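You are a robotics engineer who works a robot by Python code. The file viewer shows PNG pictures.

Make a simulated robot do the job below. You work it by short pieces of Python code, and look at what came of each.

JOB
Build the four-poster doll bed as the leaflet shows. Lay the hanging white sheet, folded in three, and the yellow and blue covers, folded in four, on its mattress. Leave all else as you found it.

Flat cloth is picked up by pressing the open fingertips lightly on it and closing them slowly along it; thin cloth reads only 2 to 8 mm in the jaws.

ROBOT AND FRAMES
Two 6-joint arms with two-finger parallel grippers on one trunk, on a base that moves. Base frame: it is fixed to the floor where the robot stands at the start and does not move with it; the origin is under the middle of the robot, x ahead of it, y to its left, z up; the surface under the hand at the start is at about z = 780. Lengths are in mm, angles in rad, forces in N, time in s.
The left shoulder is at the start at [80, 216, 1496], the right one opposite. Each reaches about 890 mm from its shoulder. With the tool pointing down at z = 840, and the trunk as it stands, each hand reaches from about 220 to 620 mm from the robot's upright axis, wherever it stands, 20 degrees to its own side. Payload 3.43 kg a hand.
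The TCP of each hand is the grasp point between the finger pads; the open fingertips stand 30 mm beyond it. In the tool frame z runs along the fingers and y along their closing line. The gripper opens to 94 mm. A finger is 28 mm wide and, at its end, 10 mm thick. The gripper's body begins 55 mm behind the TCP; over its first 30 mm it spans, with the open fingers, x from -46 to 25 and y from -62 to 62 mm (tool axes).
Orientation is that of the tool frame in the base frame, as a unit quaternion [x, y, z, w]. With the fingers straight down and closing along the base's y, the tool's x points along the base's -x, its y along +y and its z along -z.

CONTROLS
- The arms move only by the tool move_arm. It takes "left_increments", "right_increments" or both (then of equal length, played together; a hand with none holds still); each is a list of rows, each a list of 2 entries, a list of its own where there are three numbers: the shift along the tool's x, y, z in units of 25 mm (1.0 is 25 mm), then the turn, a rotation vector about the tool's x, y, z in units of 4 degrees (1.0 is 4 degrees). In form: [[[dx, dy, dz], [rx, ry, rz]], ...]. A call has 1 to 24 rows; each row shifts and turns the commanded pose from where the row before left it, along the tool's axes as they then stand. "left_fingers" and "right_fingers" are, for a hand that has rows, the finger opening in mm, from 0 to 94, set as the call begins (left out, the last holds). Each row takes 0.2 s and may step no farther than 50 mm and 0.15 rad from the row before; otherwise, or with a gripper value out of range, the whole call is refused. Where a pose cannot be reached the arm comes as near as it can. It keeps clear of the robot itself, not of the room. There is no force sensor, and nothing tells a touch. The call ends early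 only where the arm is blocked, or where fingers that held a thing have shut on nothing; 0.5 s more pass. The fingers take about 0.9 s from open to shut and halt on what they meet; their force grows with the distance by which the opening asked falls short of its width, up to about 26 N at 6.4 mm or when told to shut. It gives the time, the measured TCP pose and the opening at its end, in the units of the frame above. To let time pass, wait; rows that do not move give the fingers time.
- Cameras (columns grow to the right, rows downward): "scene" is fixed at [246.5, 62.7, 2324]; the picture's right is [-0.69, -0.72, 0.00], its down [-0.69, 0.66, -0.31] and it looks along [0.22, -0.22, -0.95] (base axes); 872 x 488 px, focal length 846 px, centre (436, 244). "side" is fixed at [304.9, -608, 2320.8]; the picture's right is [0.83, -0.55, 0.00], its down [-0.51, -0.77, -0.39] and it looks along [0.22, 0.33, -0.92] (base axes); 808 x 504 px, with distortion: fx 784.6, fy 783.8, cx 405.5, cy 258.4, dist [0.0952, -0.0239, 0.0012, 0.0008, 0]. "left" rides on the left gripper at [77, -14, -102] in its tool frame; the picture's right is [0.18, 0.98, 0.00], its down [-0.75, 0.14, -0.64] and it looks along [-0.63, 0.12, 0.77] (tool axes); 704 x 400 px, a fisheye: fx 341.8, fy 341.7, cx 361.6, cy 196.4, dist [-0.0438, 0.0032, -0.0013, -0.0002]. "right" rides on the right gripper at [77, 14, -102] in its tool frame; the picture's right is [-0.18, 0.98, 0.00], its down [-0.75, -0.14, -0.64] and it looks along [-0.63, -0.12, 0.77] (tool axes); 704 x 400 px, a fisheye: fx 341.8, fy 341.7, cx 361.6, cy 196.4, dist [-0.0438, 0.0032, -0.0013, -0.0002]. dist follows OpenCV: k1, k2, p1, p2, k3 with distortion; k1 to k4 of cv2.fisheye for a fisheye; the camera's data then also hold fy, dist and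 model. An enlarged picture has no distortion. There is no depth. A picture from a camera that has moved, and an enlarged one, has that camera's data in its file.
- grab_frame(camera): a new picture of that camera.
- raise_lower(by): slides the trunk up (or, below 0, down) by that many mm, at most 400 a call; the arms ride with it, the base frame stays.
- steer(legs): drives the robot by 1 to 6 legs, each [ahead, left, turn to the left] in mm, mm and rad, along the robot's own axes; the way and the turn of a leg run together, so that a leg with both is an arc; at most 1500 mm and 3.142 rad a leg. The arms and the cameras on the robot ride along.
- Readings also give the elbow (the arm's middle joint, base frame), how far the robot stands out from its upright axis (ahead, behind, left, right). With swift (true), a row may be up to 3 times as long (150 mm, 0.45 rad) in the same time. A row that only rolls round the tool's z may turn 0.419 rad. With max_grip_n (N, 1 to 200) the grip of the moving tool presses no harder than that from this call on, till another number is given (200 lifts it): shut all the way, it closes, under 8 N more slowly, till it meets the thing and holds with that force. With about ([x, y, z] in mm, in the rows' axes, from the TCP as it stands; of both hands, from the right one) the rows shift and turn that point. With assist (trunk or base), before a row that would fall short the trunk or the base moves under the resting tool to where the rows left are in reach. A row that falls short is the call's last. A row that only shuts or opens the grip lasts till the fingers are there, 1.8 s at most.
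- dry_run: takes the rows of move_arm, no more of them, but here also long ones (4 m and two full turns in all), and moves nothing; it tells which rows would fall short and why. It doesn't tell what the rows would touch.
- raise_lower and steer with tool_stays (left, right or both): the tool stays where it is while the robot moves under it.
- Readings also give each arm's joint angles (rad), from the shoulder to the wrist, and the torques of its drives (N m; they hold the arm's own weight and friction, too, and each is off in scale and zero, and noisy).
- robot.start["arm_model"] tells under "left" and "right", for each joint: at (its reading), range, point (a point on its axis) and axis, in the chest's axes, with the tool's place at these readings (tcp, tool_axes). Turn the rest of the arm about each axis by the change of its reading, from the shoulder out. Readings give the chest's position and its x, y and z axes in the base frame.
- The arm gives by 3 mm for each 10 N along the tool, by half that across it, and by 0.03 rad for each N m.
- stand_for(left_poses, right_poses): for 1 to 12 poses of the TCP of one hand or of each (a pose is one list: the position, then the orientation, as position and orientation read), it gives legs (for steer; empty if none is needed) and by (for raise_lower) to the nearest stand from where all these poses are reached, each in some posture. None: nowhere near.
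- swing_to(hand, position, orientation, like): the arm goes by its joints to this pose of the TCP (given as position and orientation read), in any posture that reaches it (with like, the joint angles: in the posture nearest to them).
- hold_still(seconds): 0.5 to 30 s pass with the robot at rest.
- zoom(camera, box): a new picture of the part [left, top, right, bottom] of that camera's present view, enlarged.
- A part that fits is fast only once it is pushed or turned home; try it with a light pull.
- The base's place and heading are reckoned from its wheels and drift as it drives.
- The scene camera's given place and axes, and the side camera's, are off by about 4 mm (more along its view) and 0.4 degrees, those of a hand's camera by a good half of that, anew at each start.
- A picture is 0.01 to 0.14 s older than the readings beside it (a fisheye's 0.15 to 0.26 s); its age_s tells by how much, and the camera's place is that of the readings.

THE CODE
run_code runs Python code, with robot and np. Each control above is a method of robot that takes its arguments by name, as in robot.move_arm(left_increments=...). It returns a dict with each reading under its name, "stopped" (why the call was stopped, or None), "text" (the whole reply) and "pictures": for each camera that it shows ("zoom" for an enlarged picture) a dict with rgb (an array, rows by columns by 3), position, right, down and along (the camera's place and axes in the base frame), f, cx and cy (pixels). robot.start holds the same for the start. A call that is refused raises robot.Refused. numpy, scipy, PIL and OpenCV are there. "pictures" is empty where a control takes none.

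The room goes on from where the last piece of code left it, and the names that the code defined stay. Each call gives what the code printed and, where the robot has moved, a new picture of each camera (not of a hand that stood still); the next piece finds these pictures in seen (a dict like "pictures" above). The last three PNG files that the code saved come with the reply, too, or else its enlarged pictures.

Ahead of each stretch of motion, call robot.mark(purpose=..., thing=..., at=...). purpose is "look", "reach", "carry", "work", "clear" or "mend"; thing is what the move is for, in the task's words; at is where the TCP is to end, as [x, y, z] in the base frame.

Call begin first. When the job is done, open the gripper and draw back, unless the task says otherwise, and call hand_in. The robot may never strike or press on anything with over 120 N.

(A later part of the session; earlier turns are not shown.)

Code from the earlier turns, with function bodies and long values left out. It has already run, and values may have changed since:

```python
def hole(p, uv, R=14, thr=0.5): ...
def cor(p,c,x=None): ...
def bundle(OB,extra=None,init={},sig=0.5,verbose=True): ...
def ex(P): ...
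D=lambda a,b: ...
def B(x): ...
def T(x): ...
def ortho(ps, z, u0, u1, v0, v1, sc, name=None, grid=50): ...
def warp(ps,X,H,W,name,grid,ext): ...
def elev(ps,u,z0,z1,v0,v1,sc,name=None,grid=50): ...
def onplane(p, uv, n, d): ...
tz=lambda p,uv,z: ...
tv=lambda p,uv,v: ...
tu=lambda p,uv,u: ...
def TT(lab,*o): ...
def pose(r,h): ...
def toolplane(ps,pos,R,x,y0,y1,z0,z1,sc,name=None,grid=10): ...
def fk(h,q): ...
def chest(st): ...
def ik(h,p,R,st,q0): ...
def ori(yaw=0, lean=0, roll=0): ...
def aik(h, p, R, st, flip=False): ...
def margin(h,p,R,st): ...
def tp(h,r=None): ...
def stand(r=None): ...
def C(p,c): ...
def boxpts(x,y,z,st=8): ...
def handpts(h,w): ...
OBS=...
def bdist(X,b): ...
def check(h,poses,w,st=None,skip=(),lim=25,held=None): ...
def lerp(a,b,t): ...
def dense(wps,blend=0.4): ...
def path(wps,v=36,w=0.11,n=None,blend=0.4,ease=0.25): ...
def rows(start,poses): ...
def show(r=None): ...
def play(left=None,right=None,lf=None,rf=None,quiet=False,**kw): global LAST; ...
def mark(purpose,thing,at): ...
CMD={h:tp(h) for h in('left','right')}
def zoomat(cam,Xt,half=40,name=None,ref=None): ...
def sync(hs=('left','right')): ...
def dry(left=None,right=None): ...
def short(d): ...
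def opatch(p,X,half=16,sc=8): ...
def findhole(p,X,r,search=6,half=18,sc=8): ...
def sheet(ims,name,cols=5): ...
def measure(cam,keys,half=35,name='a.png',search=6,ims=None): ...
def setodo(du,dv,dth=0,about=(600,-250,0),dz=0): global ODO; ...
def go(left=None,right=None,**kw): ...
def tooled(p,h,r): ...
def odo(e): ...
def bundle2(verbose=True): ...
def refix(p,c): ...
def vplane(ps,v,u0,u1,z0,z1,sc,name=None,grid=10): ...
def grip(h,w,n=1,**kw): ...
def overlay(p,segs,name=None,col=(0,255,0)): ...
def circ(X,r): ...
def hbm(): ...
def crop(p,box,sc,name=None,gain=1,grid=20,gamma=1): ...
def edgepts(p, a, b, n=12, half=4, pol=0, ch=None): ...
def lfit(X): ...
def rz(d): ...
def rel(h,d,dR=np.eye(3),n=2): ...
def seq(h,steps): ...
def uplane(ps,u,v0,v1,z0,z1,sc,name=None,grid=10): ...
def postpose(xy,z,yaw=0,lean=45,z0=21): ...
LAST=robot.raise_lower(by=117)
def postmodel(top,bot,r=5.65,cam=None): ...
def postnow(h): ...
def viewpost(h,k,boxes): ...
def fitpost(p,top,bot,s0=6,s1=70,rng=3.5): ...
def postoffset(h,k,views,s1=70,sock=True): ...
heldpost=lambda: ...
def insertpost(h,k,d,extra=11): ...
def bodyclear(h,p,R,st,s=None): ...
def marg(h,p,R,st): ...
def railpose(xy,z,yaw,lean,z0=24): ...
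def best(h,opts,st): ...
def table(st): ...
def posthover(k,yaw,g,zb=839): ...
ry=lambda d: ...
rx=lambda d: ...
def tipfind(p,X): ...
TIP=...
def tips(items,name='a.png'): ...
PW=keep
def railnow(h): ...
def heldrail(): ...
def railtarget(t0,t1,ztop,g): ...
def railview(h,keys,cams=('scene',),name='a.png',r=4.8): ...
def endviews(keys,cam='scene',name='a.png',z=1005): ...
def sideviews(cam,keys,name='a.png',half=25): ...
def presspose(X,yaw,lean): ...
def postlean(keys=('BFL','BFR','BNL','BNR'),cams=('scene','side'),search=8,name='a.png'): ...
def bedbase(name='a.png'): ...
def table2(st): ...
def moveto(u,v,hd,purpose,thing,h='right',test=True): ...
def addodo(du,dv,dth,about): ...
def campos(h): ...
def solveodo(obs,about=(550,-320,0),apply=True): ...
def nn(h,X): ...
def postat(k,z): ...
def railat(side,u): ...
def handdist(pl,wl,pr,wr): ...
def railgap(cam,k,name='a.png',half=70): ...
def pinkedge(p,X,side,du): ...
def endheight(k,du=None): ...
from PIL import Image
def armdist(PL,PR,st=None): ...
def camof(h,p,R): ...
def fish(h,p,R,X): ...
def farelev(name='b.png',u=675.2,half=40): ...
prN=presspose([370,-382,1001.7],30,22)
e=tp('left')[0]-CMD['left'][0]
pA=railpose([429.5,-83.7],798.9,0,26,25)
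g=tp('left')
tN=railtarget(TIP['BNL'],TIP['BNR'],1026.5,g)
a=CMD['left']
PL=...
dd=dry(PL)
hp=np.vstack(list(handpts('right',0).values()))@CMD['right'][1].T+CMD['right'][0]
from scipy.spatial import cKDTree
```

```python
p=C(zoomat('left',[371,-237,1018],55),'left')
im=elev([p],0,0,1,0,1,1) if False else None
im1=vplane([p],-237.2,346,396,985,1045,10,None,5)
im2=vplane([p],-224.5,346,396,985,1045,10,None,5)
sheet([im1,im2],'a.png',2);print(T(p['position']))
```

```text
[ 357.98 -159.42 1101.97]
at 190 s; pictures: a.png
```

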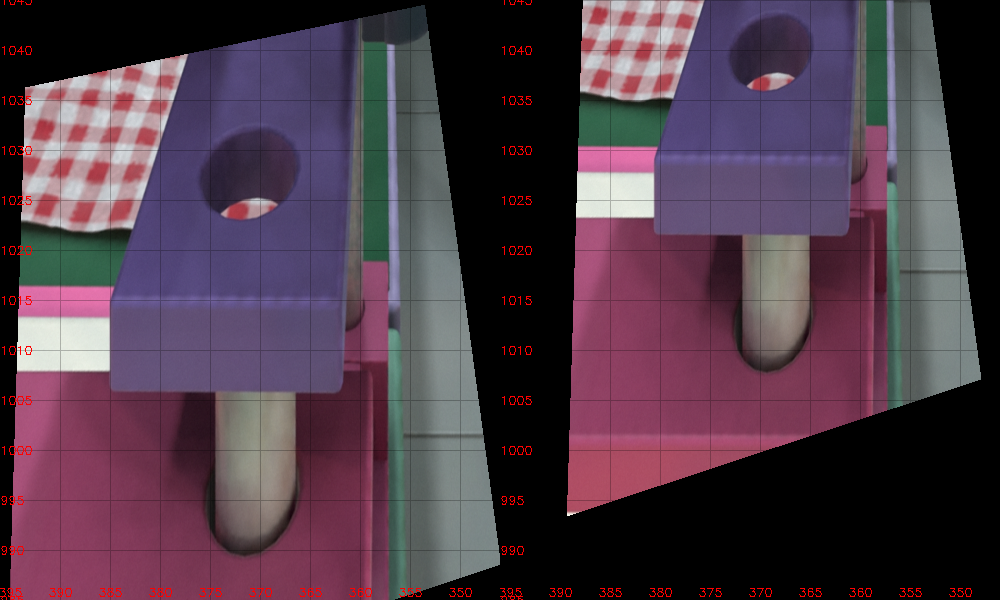

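```python
mark('carry','short purple rail',CMD['left'][0]+[-0.8,-2.1,-26])
PL=seq('left',[([-0.8,-2.1,-4],2,rx(0.3)@rz(-0.2)),([0,0,-9.5],4)])
e=tp('right')[0]-CMD['right'][0]
a=CMD['right'];tr=(prN[0]+[0,0,16.0]-e,prN[1])
PR=[a]+path([a,(tr[0]+[0,-8,12],tr[1]),tr],v=12,n=6)
print(armdist(PL,PR));go(PL,PR)
def nearviews(name='b.png'):
    p=C(zoomat('left',[371,-237,1005],55),'left');im1=vplane([p],-237.2,350,392,980,1025,12,None,5)
    q=C(zoomat('right',[370,-403,1003],50),'right');im2=elev([q],360,980,1025,-425,-383,12,None,5)
    sheet([im1,im2],name,2)
nearviews()
```

```text
[111, 104, 94, 83, 71, 62, 59]
left [ 370.08 -274.07 1033.3 ] err [-0.01  0.17  2.2 ] [-0.04 -0.    0.16] w 18.8 tq [-0.92, 3.95, 0.11, 6.9, 0.0, 0.29, 0.06]
right [ 370.35 -381.16 1050.1 ] err [ 0.25 -0.75  0.21] [-0.11 -0.06  0.24] w 0.0 tq [1.51, 1.76, -0.73, 8.77, 0.61, 0.35, 0.16]
t 192.0 stopped None stand [  44.17 -195.42   -0.18 1490.2 ]
at 192 s; pictures: scene, right, left, side, b.png
```

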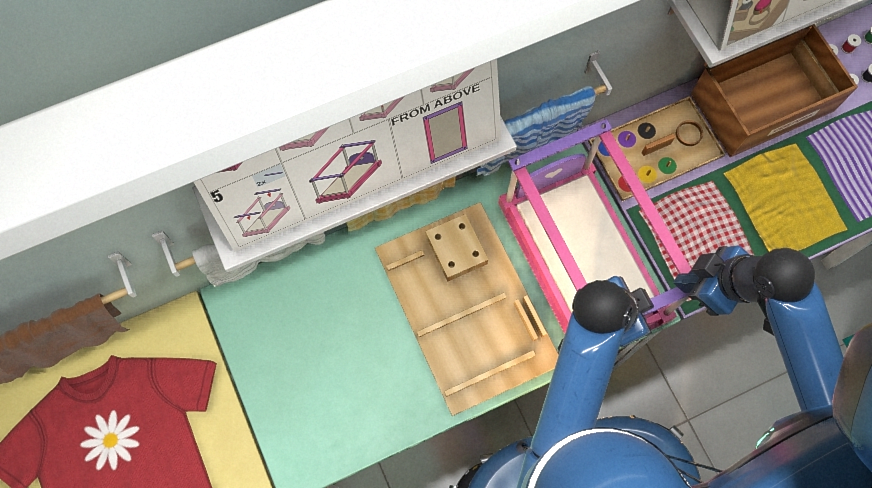

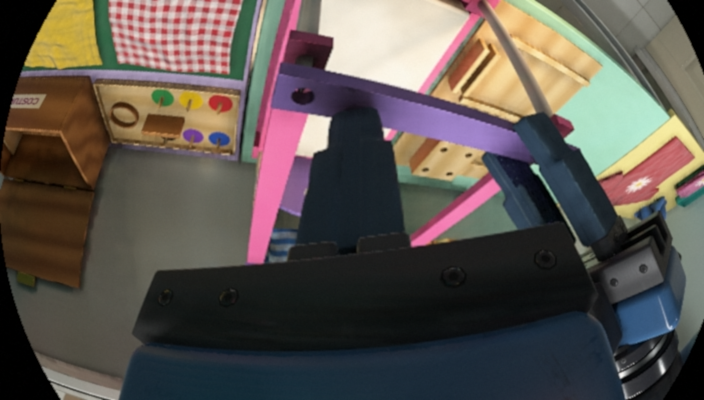

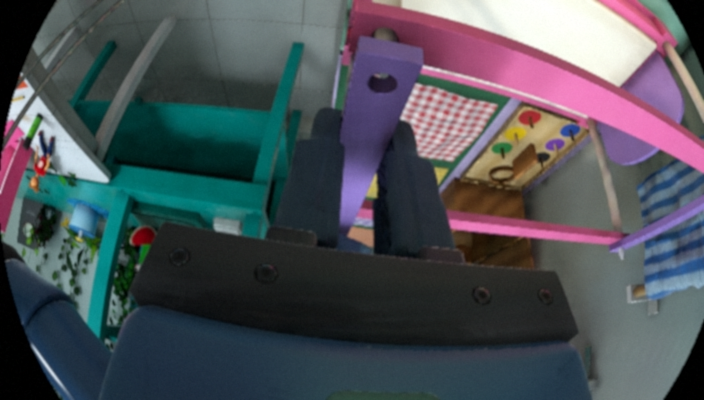

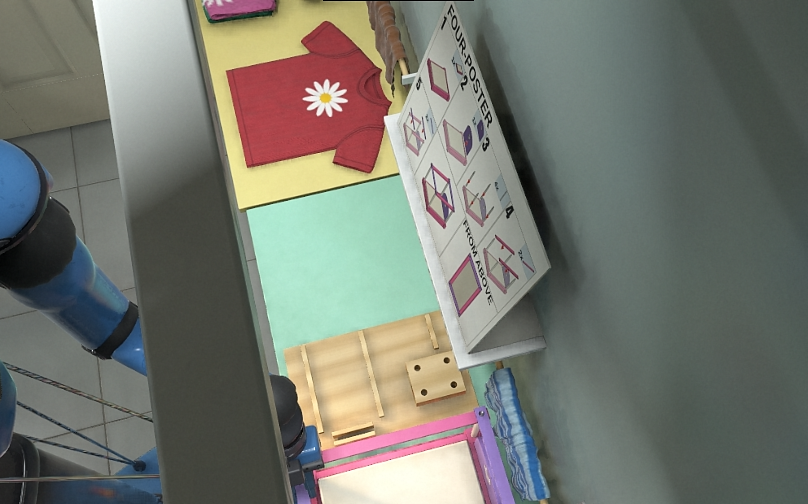

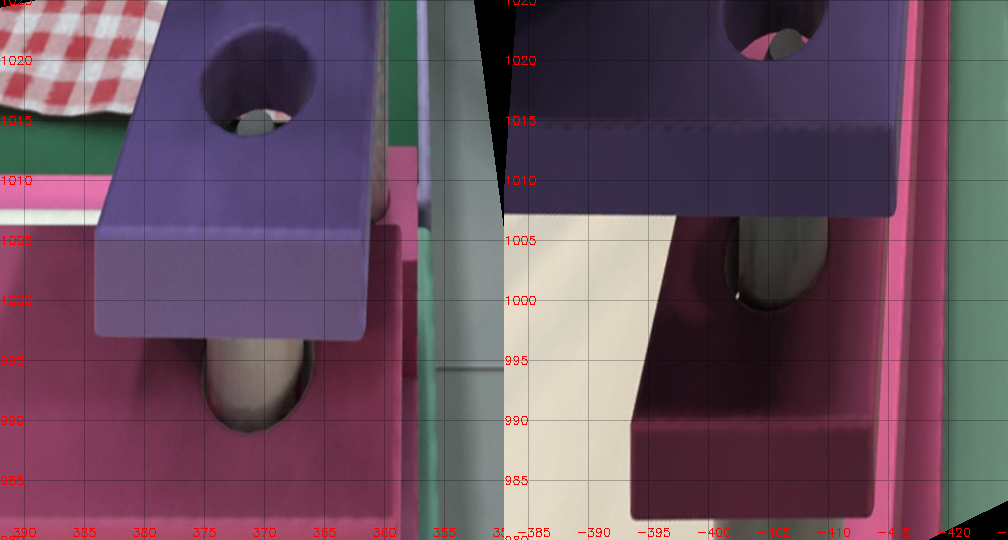

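```python
mark('work','short purple rail',CMD['left'][0]+[0,0,-16])
go(left=seq('left',[([0.4,0.3,-7],4,rx(-0.9))]),right=seq('right',[([0.4,0,-6],4)]))
nearviews()
```

```text
left [ 370.04 -273.66 1026.8 ] err [-0.45  0.28  2.7 ] [-0.11 -0.16  0.17] w 18.8 tq [-0.99, 3.46, -0.1, 6.88, -0.01, 0.39, -0.02]
right [ 371.17 -381.08 1043.9 ] err [ 0.67 -0.67  0.01] [-0.   -0.01  0.27] w 0.0 tq [1.25, 2.49, -0.79, 8.43, 0.52, 0.24, 0.18]
t 193.8 stopped None stand [  43.95 -195.4    -0.18 1490.2 ]
at 194 s; pictures: scene, right, left, side, b.png
```

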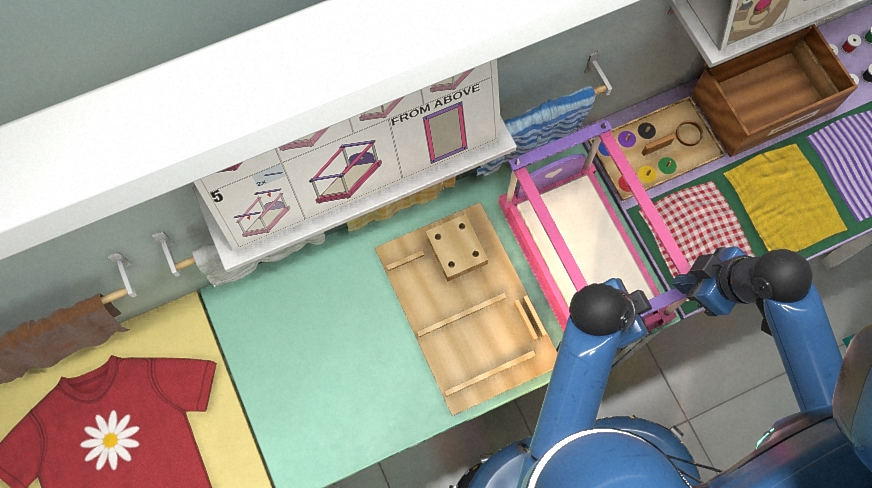

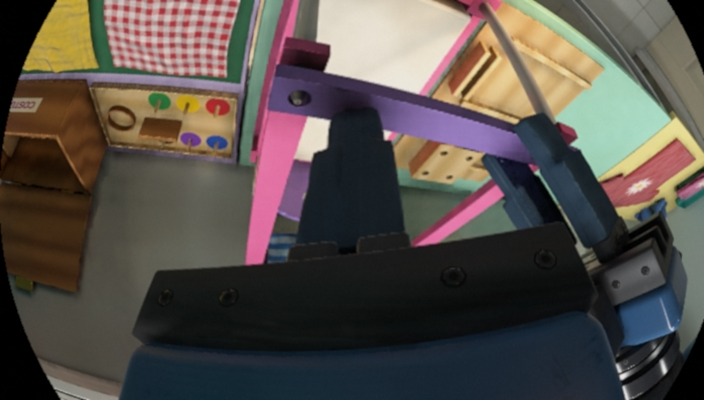

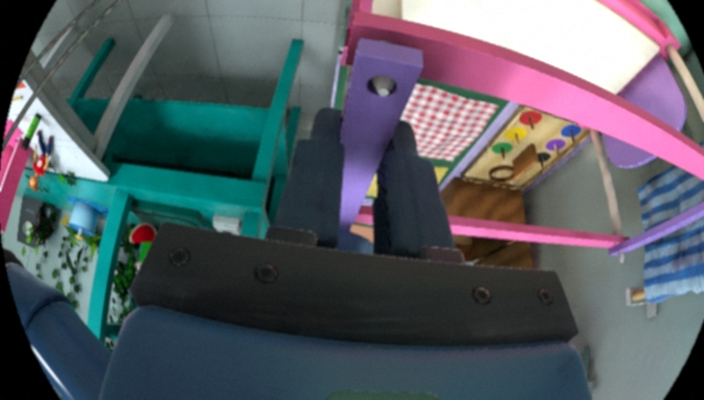

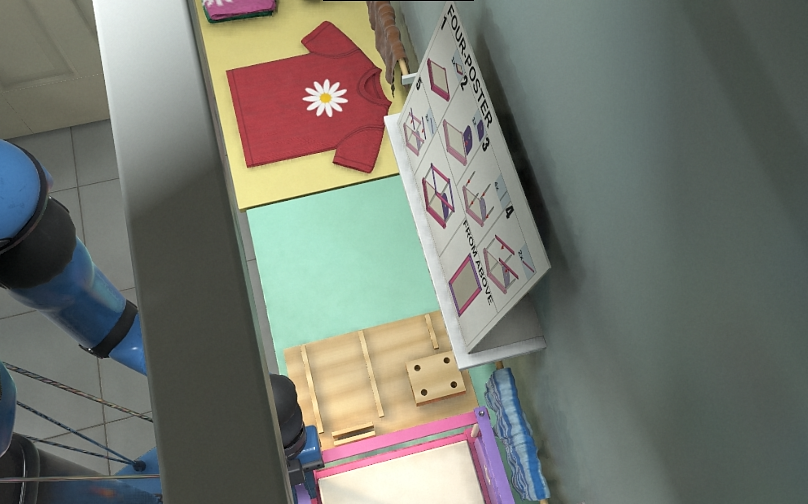

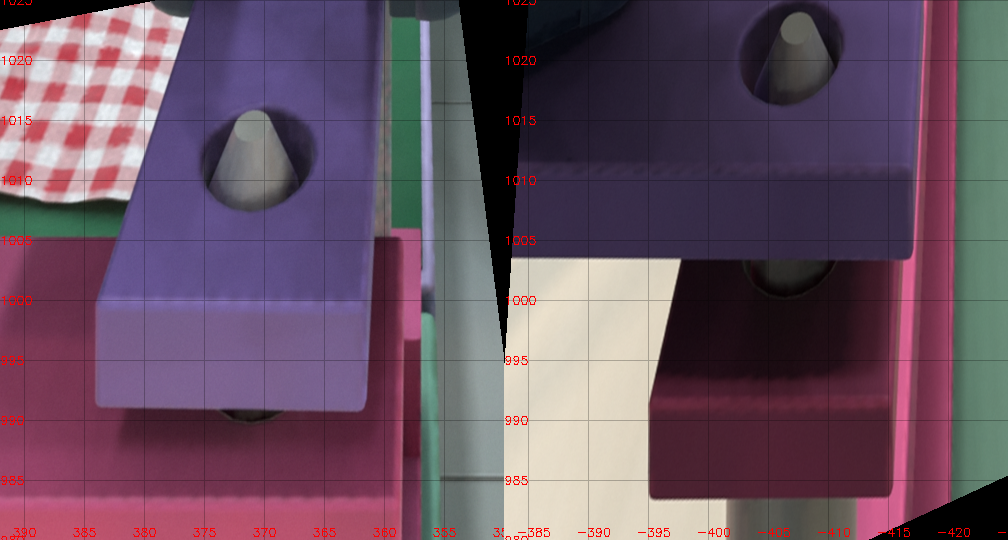

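```python
go(left=seq('left',[([0.3,0,-9.3],5),([1.3,0,-3.0],3)]),right=seq('right',[([0.0,0,-9.8],5),([1.3,0,-2.5],3)]))
nearviews()
```

```text
left [ 369.91 -273.92 1017.5 ] err [-2.17  0.03  5.7 ] [-0.72 -0.    0.2 ] w 18.8 tq [0.84, 2.76, -0.2, 4.16, -1.27, 0.58, -0.23]
right [ 370.91 -380.96 1034.2 ] err [-0.89 -0.55  2.61] [ 0.02 -0.38  0.35] w 0.0 tq [1.29, -0.08, -0.71, 5.16, 0.11, -0.25, 0.17]
t 195.7 stopped None stand [  42.04 -194.8    -0.18 1490.4 ]
at 196 s; pictures: scene, right, left, side, b.png
```

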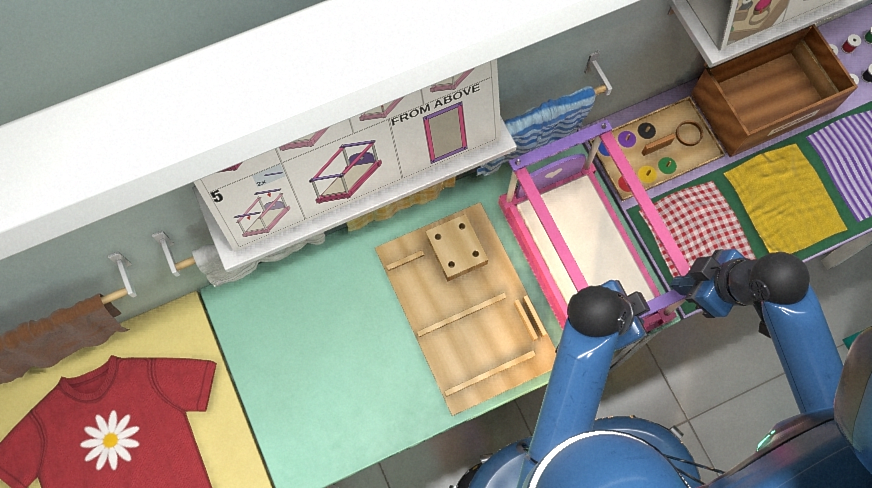

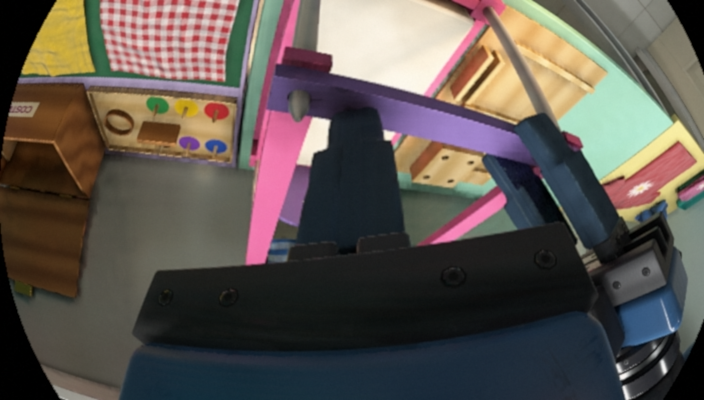

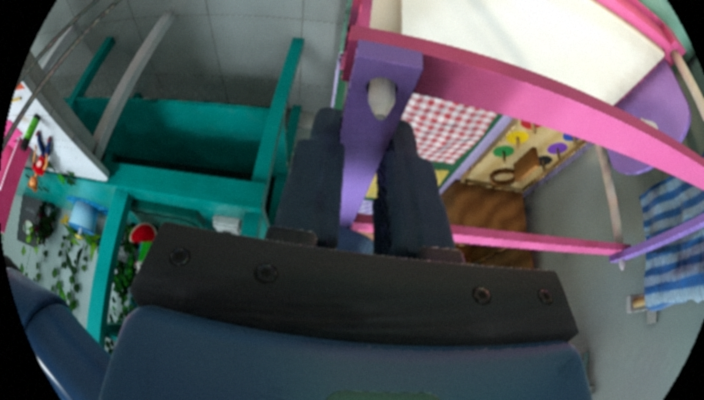

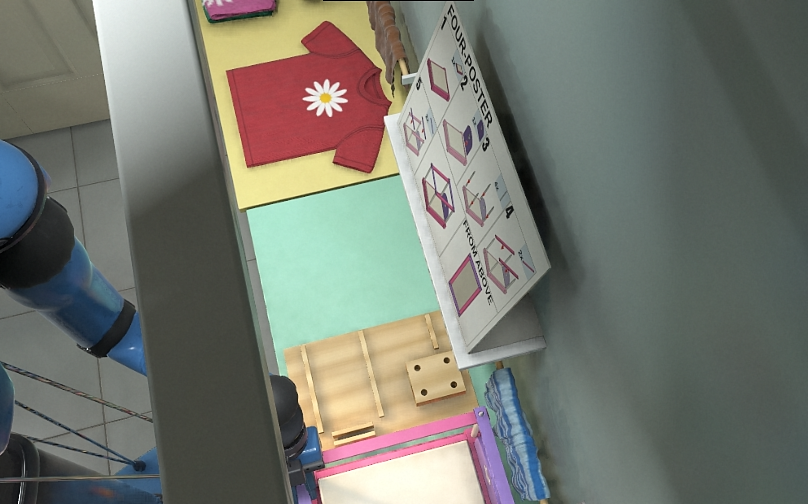

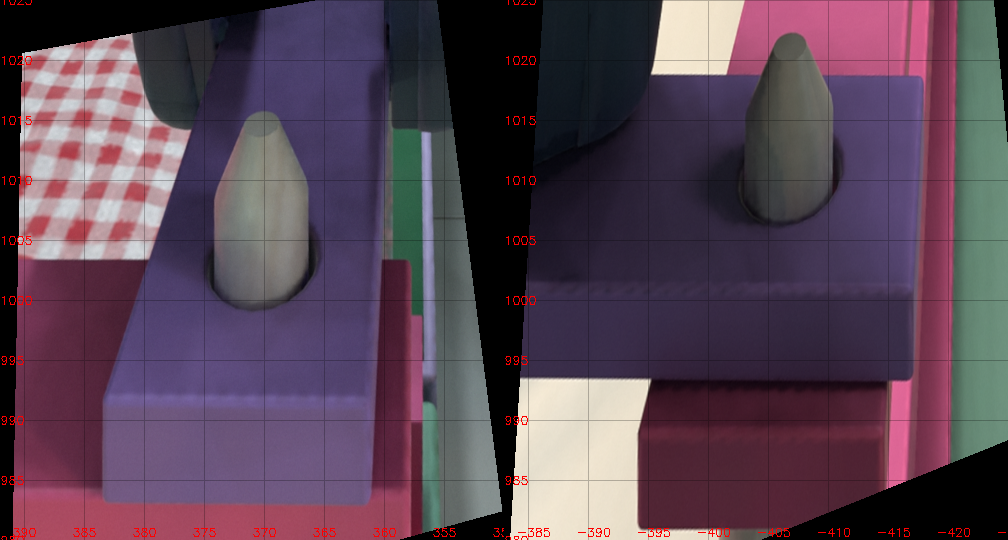

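```python
import time
mark('clear','short purple rail',CMD['left'][0]+[-2,12,36])
go(right=seq('right',[([-1.3,0,4],2),([0,0,4],1),([0,-12,26],2)]),left=seq('left',[([-1.8,0,5],2),([0,0,0],1),([0,14,30],2)]),lf=30)
nearviews()
```

```text
left [ 370.57 -260.43 1046.9 ] err [ 0.29 -0.49  0.1 ] [-0.2  -0.24  0.25] w 29.8 tq [-0.48, 4.63, -0.4, 8.29, 0.35, 0.43, -0.04]
right [ 371.63 -393.22 1066.1 ] err [ 1.12 -0.81  0.51] [-0.02 -0.02  0.38] w 0.0 tq [1.07, 2.87, -0.7, 8.46, 0.52, 0.22, 0.21]
t 197.7 stopped None stand [  44.68 -195.35   -0.18 1490.2 ]
at 198 s; pictures: scene, right, left, side, b.png
```

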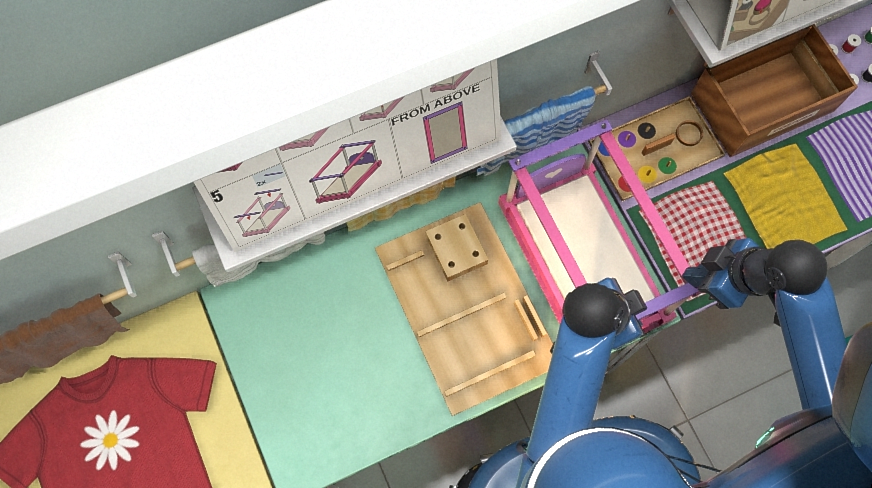

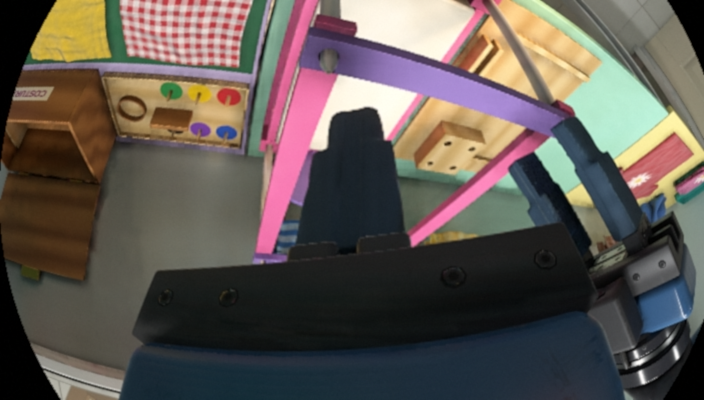

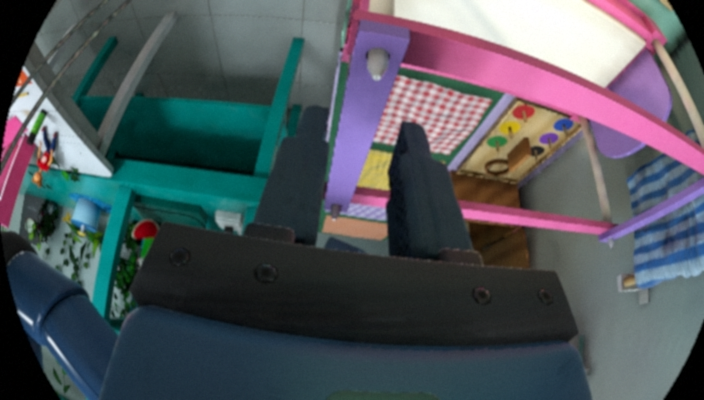

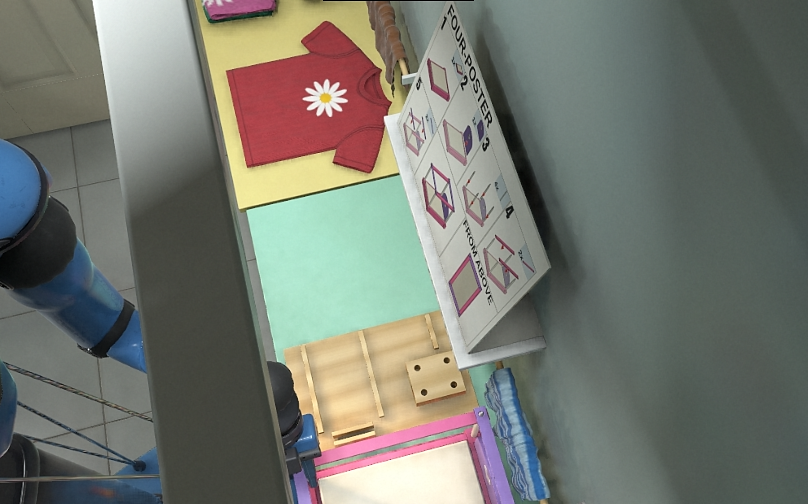

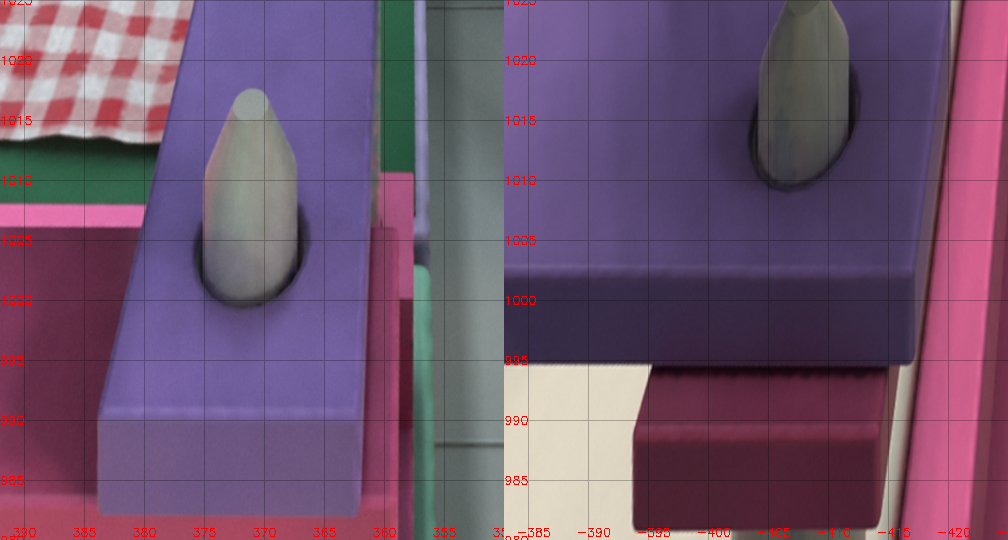

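```python
ps=C(zoomat('scene',[715,210,950],62),'scene');pd=C(zoomat('side',[715,210,950],62),'side')
Image.fromarray(ps['rgb']).save('a.png');Image.fromarray(pd['rgb']).save('b.png')
print(ps['rgb'].shape,pd['rgb'].shape)
```

```text
(488, 872, 3) (507, 808, 3)
at 198 s; pictures: a.png, b.png
```

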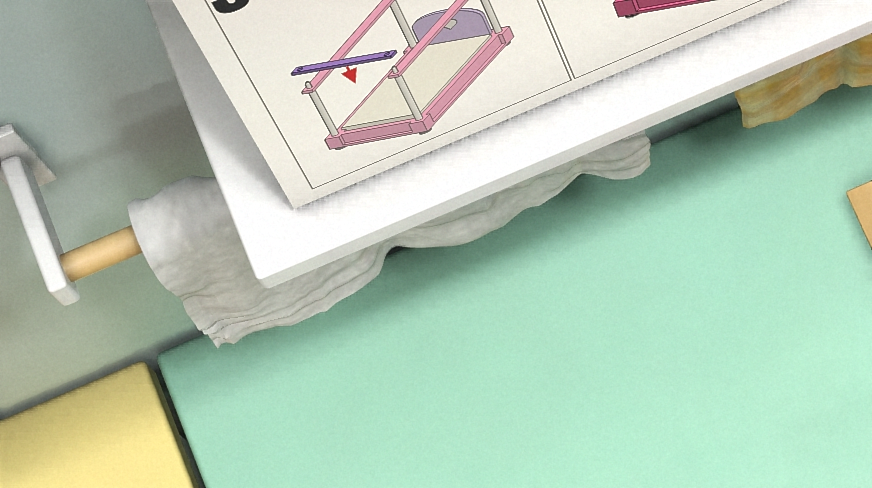

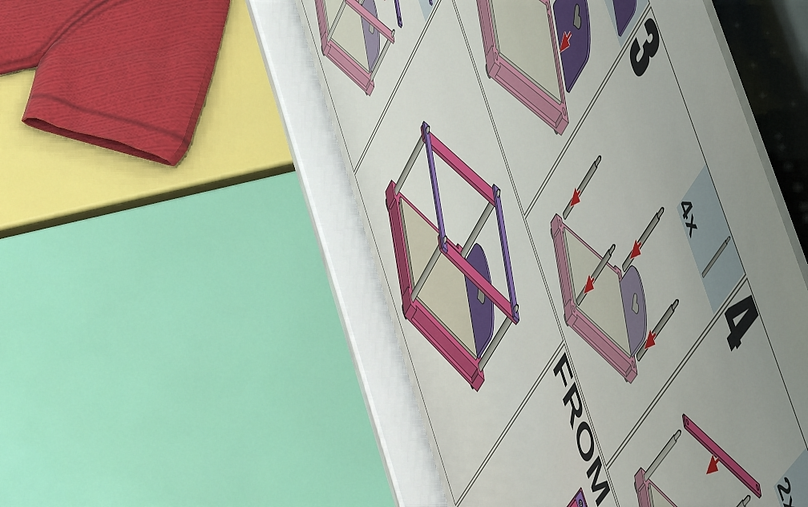

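```python
for uv in((218,346),(648,170),(742,126)):
    print([tz(ps,uv,z)[0].round(1) for z in(920,935)])
OBS['purN']=((360,381),(-417,-225),(993,1002))
def inward(h,beta,lean=0,yaw=0):
    # fingers point inward and down (beta from the level), camera on the robot's side; lean tips them toward the wall
    s=1 if h=='left' else -1
    return rz(yaw)@ry(-lean)@rx(-s*(90-beta))@ori(0,0)
print(inward('left',45)[:,2],inward('left',45)[:,0],inward('right',45,20)[:,2])
def tip(X,R,d=30): return np.array(X,float)-d*R[:,2],R
def keyposes(vg,vf,u0=470,L=145):
    K={}
    for h,s in(('left',1),('right',-1)):
        K[h]={'grasp':tip([726,vg+s*88,942],ori(-s*47,90)),
              'high':tip([u0,vf+s*85,1085],inward(h,40,35)),
              'far':tip([u0+L+10,vf+s*85,925],inward(h,45,15)),
              'end':tip([u0+12,vf+s*85,792],inward(h,45,0))}
    return K
for us in(0,45):
  for vs in(60,130,200):
    for zc in(1250,1330,1400):
        K=keyposes(210,200);st=(us,vs,0,zc)
        print(us,vs,zc,{k:(round(marg('left',*K['left'][k],st),2),round(marg('right',*K['right'][k],st),2)) for k in K['left']})
```

```text
[array([722.4, 315.6, 920. ]), array([716.9, 313.7, 935. ])]
[array([719.4, 114.5, 920. ]), array([714. , 114.7, 935. ])]
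[array([721.1,  68.5, 920. ]), array([715.7,  69.3, 935. ])]
[ 0.   -0.71 -0.71] [-1.  0.  0.] [ 0.24  0.71 -0.66]
0 60 1250 {'grasp': (np.float64(0.66), np.float64(0.31)), 'high': (np.float64(-0.2), np.float64(0.12)), 'far': (np.float64(0.01), np.float64(0.35)), 'end': (np.float64(-0.08), np.float64(0.34))}
0 60 1330 {'grasp': (np.float64(0.32), np.float64(0.35)), 'high': (np.float64(-0.12), np.float64(0.24)), 'far': (np.float64(0.16), np.float64(0.51)), 'end': (np.float64(0.1), np.float64(0.33))}
0 60 1400 {'grasp': (-1, np.float64(-0.0)), 'high': (np.float64(-0.04), np.float64(0.25)), 'far': (np.float64(0.3), np.float64(0.61)), 'end': (np.float64(0.28), np.float64(0.36))}
0 130 1250 {'grasp': (np.float64(0.77), np.float64(0.45)), 'high': (np.float64(-0.12), np.float64(0.03)), 'far': (np.float64(0.08), np.float64(0.25)), 'end': (np.float64(0.01), np.float64(0.24))}
0 130 1330 {'grasp': (np.float64(0.47), np.float64(0.47)), 'high': (np.float64(-0.02), np.float64(0.2)), 'far': (np.float64(0.22), np.float64(0.41)), 'end': (np.float64(0.19), np.float64(0.37))}
0 130 1400 {'grasp': (np.float64(-0.07), np.float64(0.12)), 'high': (np.float64(0.09), np.float64(0.27)), 'far': (np.float64(0.37), np.float64(0.55)), 'end': (np.float64(0.36), np.float64(0.41))}
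0 200 1250 {'grasp': (np.float64(0.63), np.float64(0.59)), 'high': (np.float64(-0.05), np.float64(-0.05)), 'far': (np.float64(0.16), np.float64(0.16)), 'end': (np.float64(0.12), np.float64(0.12))}
0 200 1330 {'grasp': (np.float64(0.54), np.float64(0.55)), 'high': (np.float64(0.1), np.float64(0.1)), 'far': (np.float64(0.31), np.float64(0.31)), 'end': (np.float64(0.3), np.float64(0.3))}
0 200 1400 {'grasp': (np.float64(0.1), np.float64(0.12)), 'high': (np.float64(0.24), np.float64(0.24)), 'far': (np.float64(0.45), np.float64(0.45)), 'end': (np.float64(0.46), np.float64(0.46))}
45 60 1250 {'grasp': (np.float64(0.66), np.float64(0.29)), 'high': (np.float64(-0.25), np.float64(0.03)), 'far': (np.float64(-0.06), np.float64(0.3)), 'end': (np.float64(-0.14), np.float64(0.26))}
45 60 1330 {'grasp': (np.float64(0.58), np.float64(0.3)), 'high': (np.float64(-0.19), np.float64(0.11)), 'far': (np.float64(0.08), np.float64(0.47)), 'end': (np.float64(0.04), np.float64(0.25))}
45 60 1400 {'grasp': (np.float64(0.17), np.float64(0.38)), 'high': (np.float64(-0.1), np.float64(0.22)), 'far': (np.float64(0.22), np.float64(0.47)), 'end': (np.float64(0.22), np.float64(0.27))}
45 130 1250 {'grasp': (np.float64(0.7), np.float64(0.45)), 'high': (np.float64(-0.17), np.float64(-0.01)), 'far': (np.float64(0.02), np.float64(0.2)), 'end': (np.float64(-0.03), np.float64(0.23))}
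45 130 1330 {'grasp': (np.float64(0.7), np.float64(0.45)), 'high': (np.float64(-0.07), np.float64(0.06)), 'far': (np.float64(0.16), np.float64(0.36)), 'end': (np.float64(0.14), np.float64(0.28))}
45 130 1400 {'grasp': (np.float64(0.35), np.float64(0.45)), 'high': (np.float64(0.04), np.float64(0.18)), 'far': (np.float64(0.3), np.float64(0.51)), 'end': (np.float64(0.31), np.float64(0.3))}
45 200 1250 {'grasp': (np.float64(0.58), np.float64(0.56)), 'high': (np.float64(-0.09), np.float64(-0.09)), 'far': (np.float64(0.1), np.float64(0.1)), 'end': (np.float64(0.1), np.float64(0.1))}
45 200 1330 {'grasp': (np.float64(0.59), np.float64(0.56)), 'high': (np.float64(0.07), np.float64(0.07)), 'far': (np.float64(0.26), np.float64(0.26)), 'end': (np.float64(0.27), np.float64(0.27))}
45 200 1400 {'grasp': (np.float64(0.44), np.float64(0.45)), 'high': (np.float64(0.19), np.float64(0.19)), 'far': (np.float64(0.4), np.float64(0.4)), 'end': (np.float64(0.34), np.float64(0.34))}
at 198 s; pictures: none, as the robot has not moved
```

```python
OBS['pBNL']=((367,375.5),(-241.5,-233),(795,1013.5));OBS['pBNR']=((365.5,374.5),(-409.5,-401),(795,1013.5))
s=stand();print(s)
for h in('left','right'):
    ps_=[]
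    for t in np.linspace(0,1,60):
        c=np.array([s[0]+(40-s[0])*t,s[1]+(190-s[1])*t,0]);R=rz(-np.degrees(s[2])*t);p,R_=tp(h);ps_.append((c+R@(p-[s[0],s[1],0]),R@R_))
    hp=np.vstack(list(handpts(h,LAST[h+'_gripper_width']).values()))
    print(h,{o:round(min(bdist(hp@R.T+p,OBS[o]).min() for p,R in ps_),1) for o in('pBNL','purN','railL')})
moveto(40,190,0,'reach','white sheet')
```

```text
(np.float64(44.675060052597814), np.float64(-195.35239583800734), np.float64(-0.17980578130534947), np.float64(1490.1999999999998))
left {'pBNL': np.float64(10.6), 'purN': np.float64(12.6), 'railL': np.float64(20.2)}
right {'pBNL': np.float64(19.9), 'purN': np.float64(31.4), 'railL': np.float64(39.4)}
left rows 10 joint margin 0.31 {'finger/pBNL': (12.6, 0), 'finger/railL': (22.0, 0), 'finger/purN': (14.3, 0)}
right rows 10 joint margin -0.05 {'finger/pBNL': (22.4, 2)}
leg [-39.31 383.89   0.  ] 0.17980578130534947 {'left': array([ 372.28,  184.25, 1046.9 ]), 'right': array([ 397.06,   53.8 , 1066.1 ])}
at 198 s; pictures: none, as the robot has not moved
```

```python
moveto(40,190,0,'reach','white sheet',test=False)
LAST=robot.raise_lower(by=-100);sync();show()
```

```text
left rows 10 joint margin 0.31 {'finger/pBNL': (12.6, 0), 'finger/railL': (22.0, 0), 'finger/purN': (14.3, 0)}
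right rows 10 joint margin -0.05 {'finger/pBNL': (22.4, 2)}
leg [-39.31 383.89   0.  ] 0.17980578130534947 {'left': array([ 372.28,  184.25, 1046.9 ]), 'right': array([ 397.06,   53.8 , 1066.1 ])}
left [ 373.54  180.79 1046.7 ] err [0. 0. 0.] [0. 0. 0.] w 29.8 tq [-0.73, 4.09, -0.12, 8.26, 0.36, 0.55, 0.0]
right [ 397.77   49.91 1065.7 ] err [0. 0. 0.] [0. 0. 0.] w 0.0 tq [0.43, 2.24, -0.71, 8.32, 0.4, 0.31, 0.23]
t 201.2 stopped None stand [  40.81  187.27   -0.   1490.2 ]
left [373.78 179.49 947.2 ] err [0. 0. 0.] [0. 0. 0.] w 29.8 tq [-0.54, 3.72, -0.09, 8.3, 0.31, 0.61, -0.05]
right [397.82  48.86 966.  ] err [0. 0. 0.] [0. 0. 0.] w 0.0 tq [1.49, 1.81, -0.81, 8.19, 0.54, 0.4, 0.17]
t 202.9 stopped None stand [  41.02  185.76   -0.   1390.2 ]
at 203 s; pictures: scene, right, left, side
```

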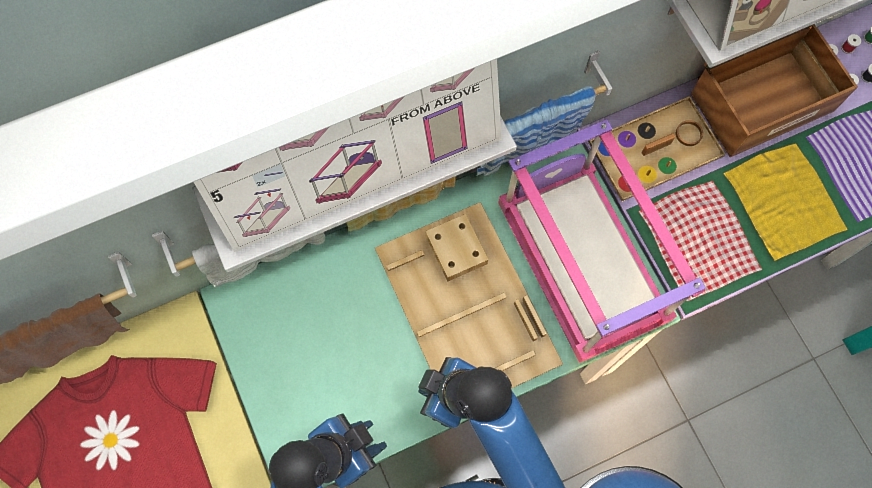

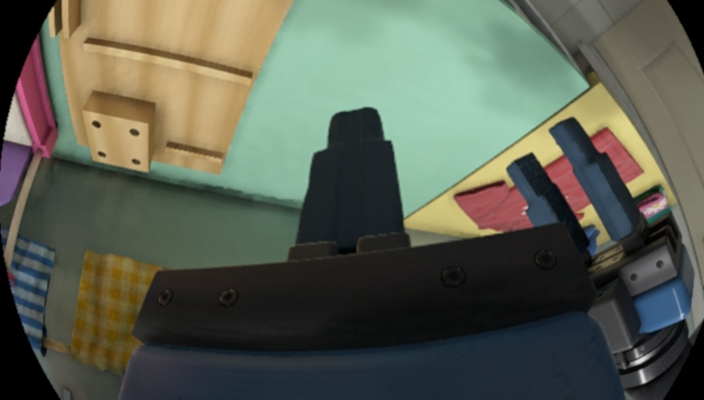

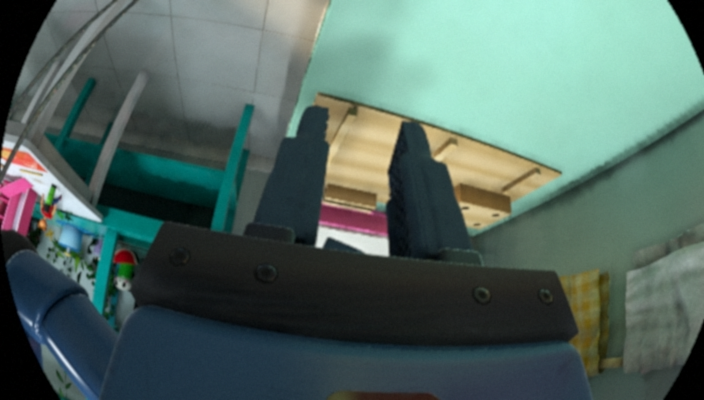

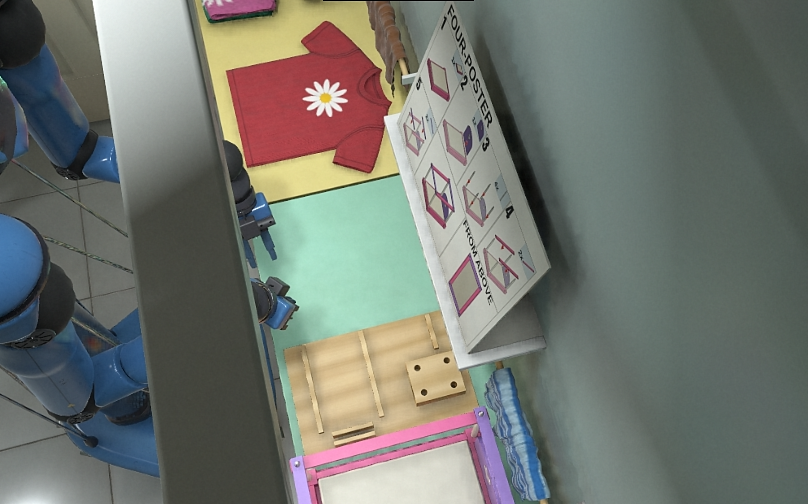

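```python
d=postlean(cams=('scene',),name='a.png')
for k in('tFL','tFR','tNL','tNR'): PW['B'+k]=np.r_[PW[k][:2],817.0]
ims=[]
o=measure('scene',['BtFL','BtFR','BtNL','BtNR'],name='b.png',ims=ims)
o=measure('right',['BtFL','BtFR','BtNL','BtNR'],half=20,name='b.png',search=12,ims=ims)
```

```text
scene BFL [ 685.23 -237.15] score 82
scene BFR [ 684.58 -401.87] score 86
scene BNL [ 371.33 -238.78] score 50
scene BNR [ 369.97 -404.6 ] score 61
scene BtFL [677.76 -85.68] d [0.31 0.13] score 94
scene BtFR [ 677.78 -135.57] d [0.01 0.18] score 91
scene BtNL [617.84 -85.74] d [-0.14  0.25] score 97
scene BtNR [ 617.91 -135.69] d [-0.15 -0.12] score 97
right BtFL [675.91 -87.56] d [-1.54 -1.75] score 62
right BtFR [ 676.23 -137.13] d [-1.55 -1.37] score 61
right BtNL [616.55 -87.86] d [-1.43 -1.87] score 78
right BtNR [ 616.83 -137.48] d [-1.24 -1.92] score 73
at 203 s; pictures: a.png, b.png
```

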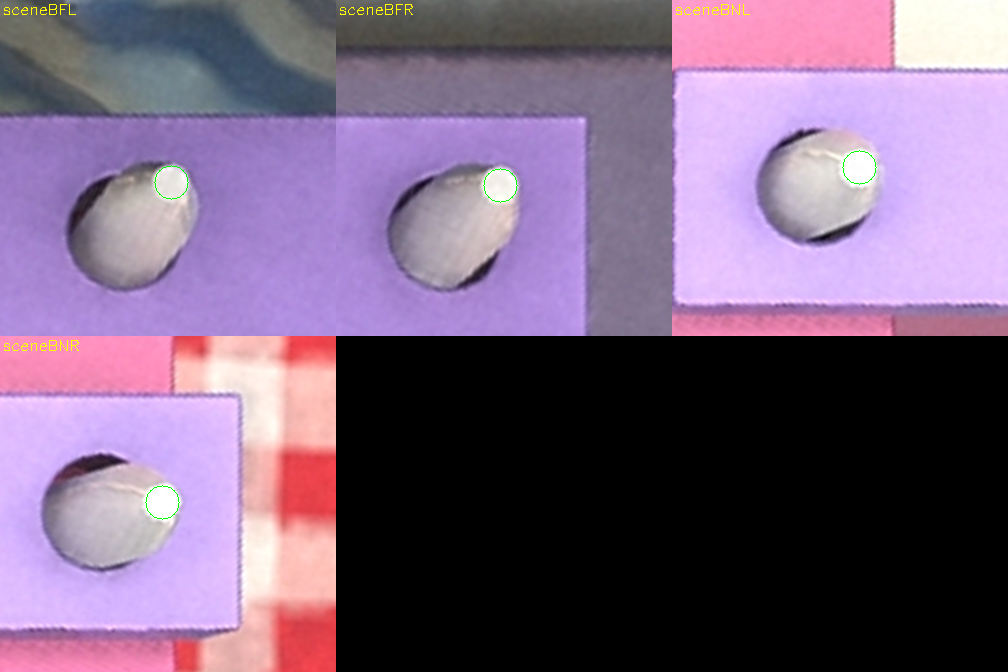

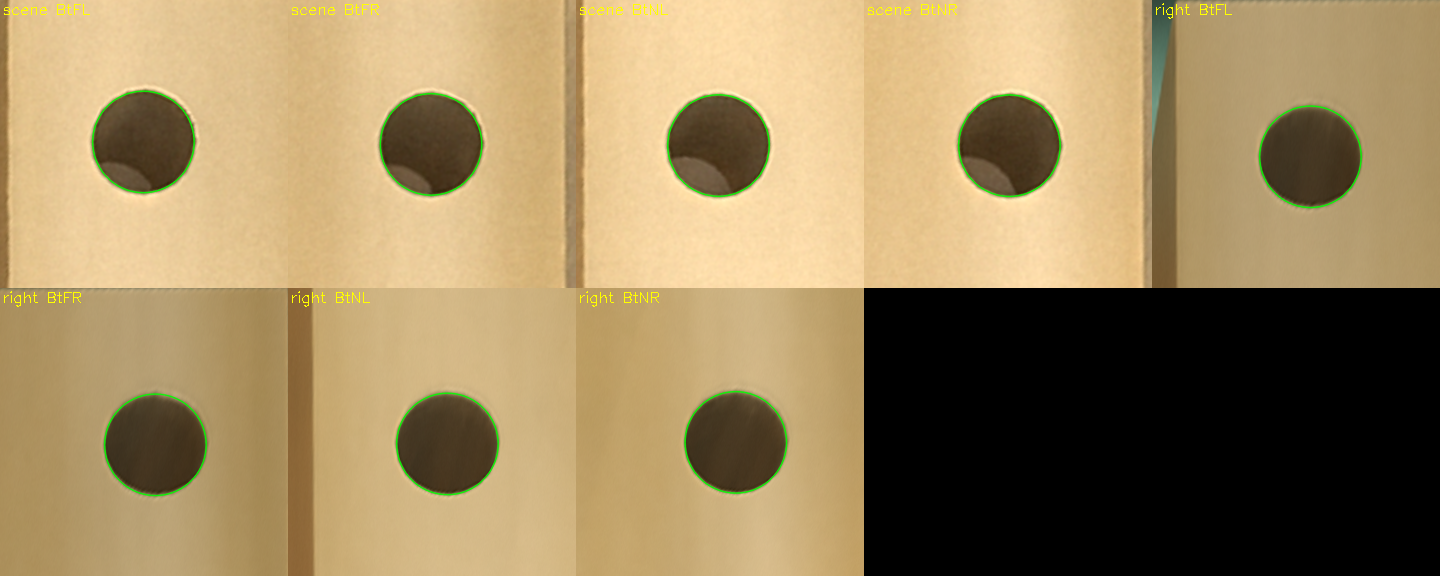

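```python
addodo(0.8,1.7,0,(550,0,0))
TIP['BFL']=np.array([685.2,-237.2,1013.4]);TIP['BFR']=np.array([684.6,-401.9,1013.4]);TIP['BNL']=np.array([371.3,-238.8,1013.4]);TIP['BNR']=np.array([370,-404.6,1013.4])
OBS['brown']=((700,745),(395,700),(920,1066))
G={'left':tip([727,299,942],ori(-47,90)),'right':tip([724,130,942],ori(47,90))}
PRE={h:(G[h][0]-65*G[h][1][:,2],G[h][1]) for h in G}
PL=path([CMD['left'],(np.array([500,300,945.]),ori(-62,62)),PRE['left']],v=36,n=16)
PR=path([CMD['right'],(np.array([520,50,955.]),ori(42,58)),PRE['right']],v=36,n=16)
check('left',PL,32);check('right',PR,32);print(armdist(PL,PR));dd=dry(PL,PR);print(short(dd))
if 'every row' in dd['text']:
    mark('reach','white sheet',PRE['left'][0])
    go(PL,PR,lf=32,rf=32)
    cl=C(zoomat('left',[716,300,950],75),'left');cr=C(zoomat('right',[716,125,950],75),'right')
    Image.fromarray(np.hstack([cl['rgb'],cr['rgb']])).save('a.png')
```

```text
left rows 16 joint margin 0.33 {'finger/brown': (14.8, 15)}
right rows 16 joint margin 0.19 {'finger/cloths': (4.3, 15)}
[88, 94, 102, 113, 126, 139, 152, 164, 176, 186, 196, 205, 214, 222, 227, 230]
every row is in reach
left [661.68 369.08 941.6 ] err [-0.53  0.61 -0.4 ] [ 0.31 -0.08  0.05] w 32.9 tq [-0.75, 11.62, -0.26, 8.78, 0.85, -0.01, 0.08]
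right [658.89  61.08 941.9 ] err [-0.32  0.56 -0.1 ] [ 0.02 -0.18 -0.05] w 31.9 tq [0.94, 12.55, -0.67, 9.16, 1.35, -0.39, 0.25]
t 206.7 stopped None stand [  41.41  187.42   -0.   1390.2 ]
at 207 s; pictures: scene, right, left, side, a.png
```

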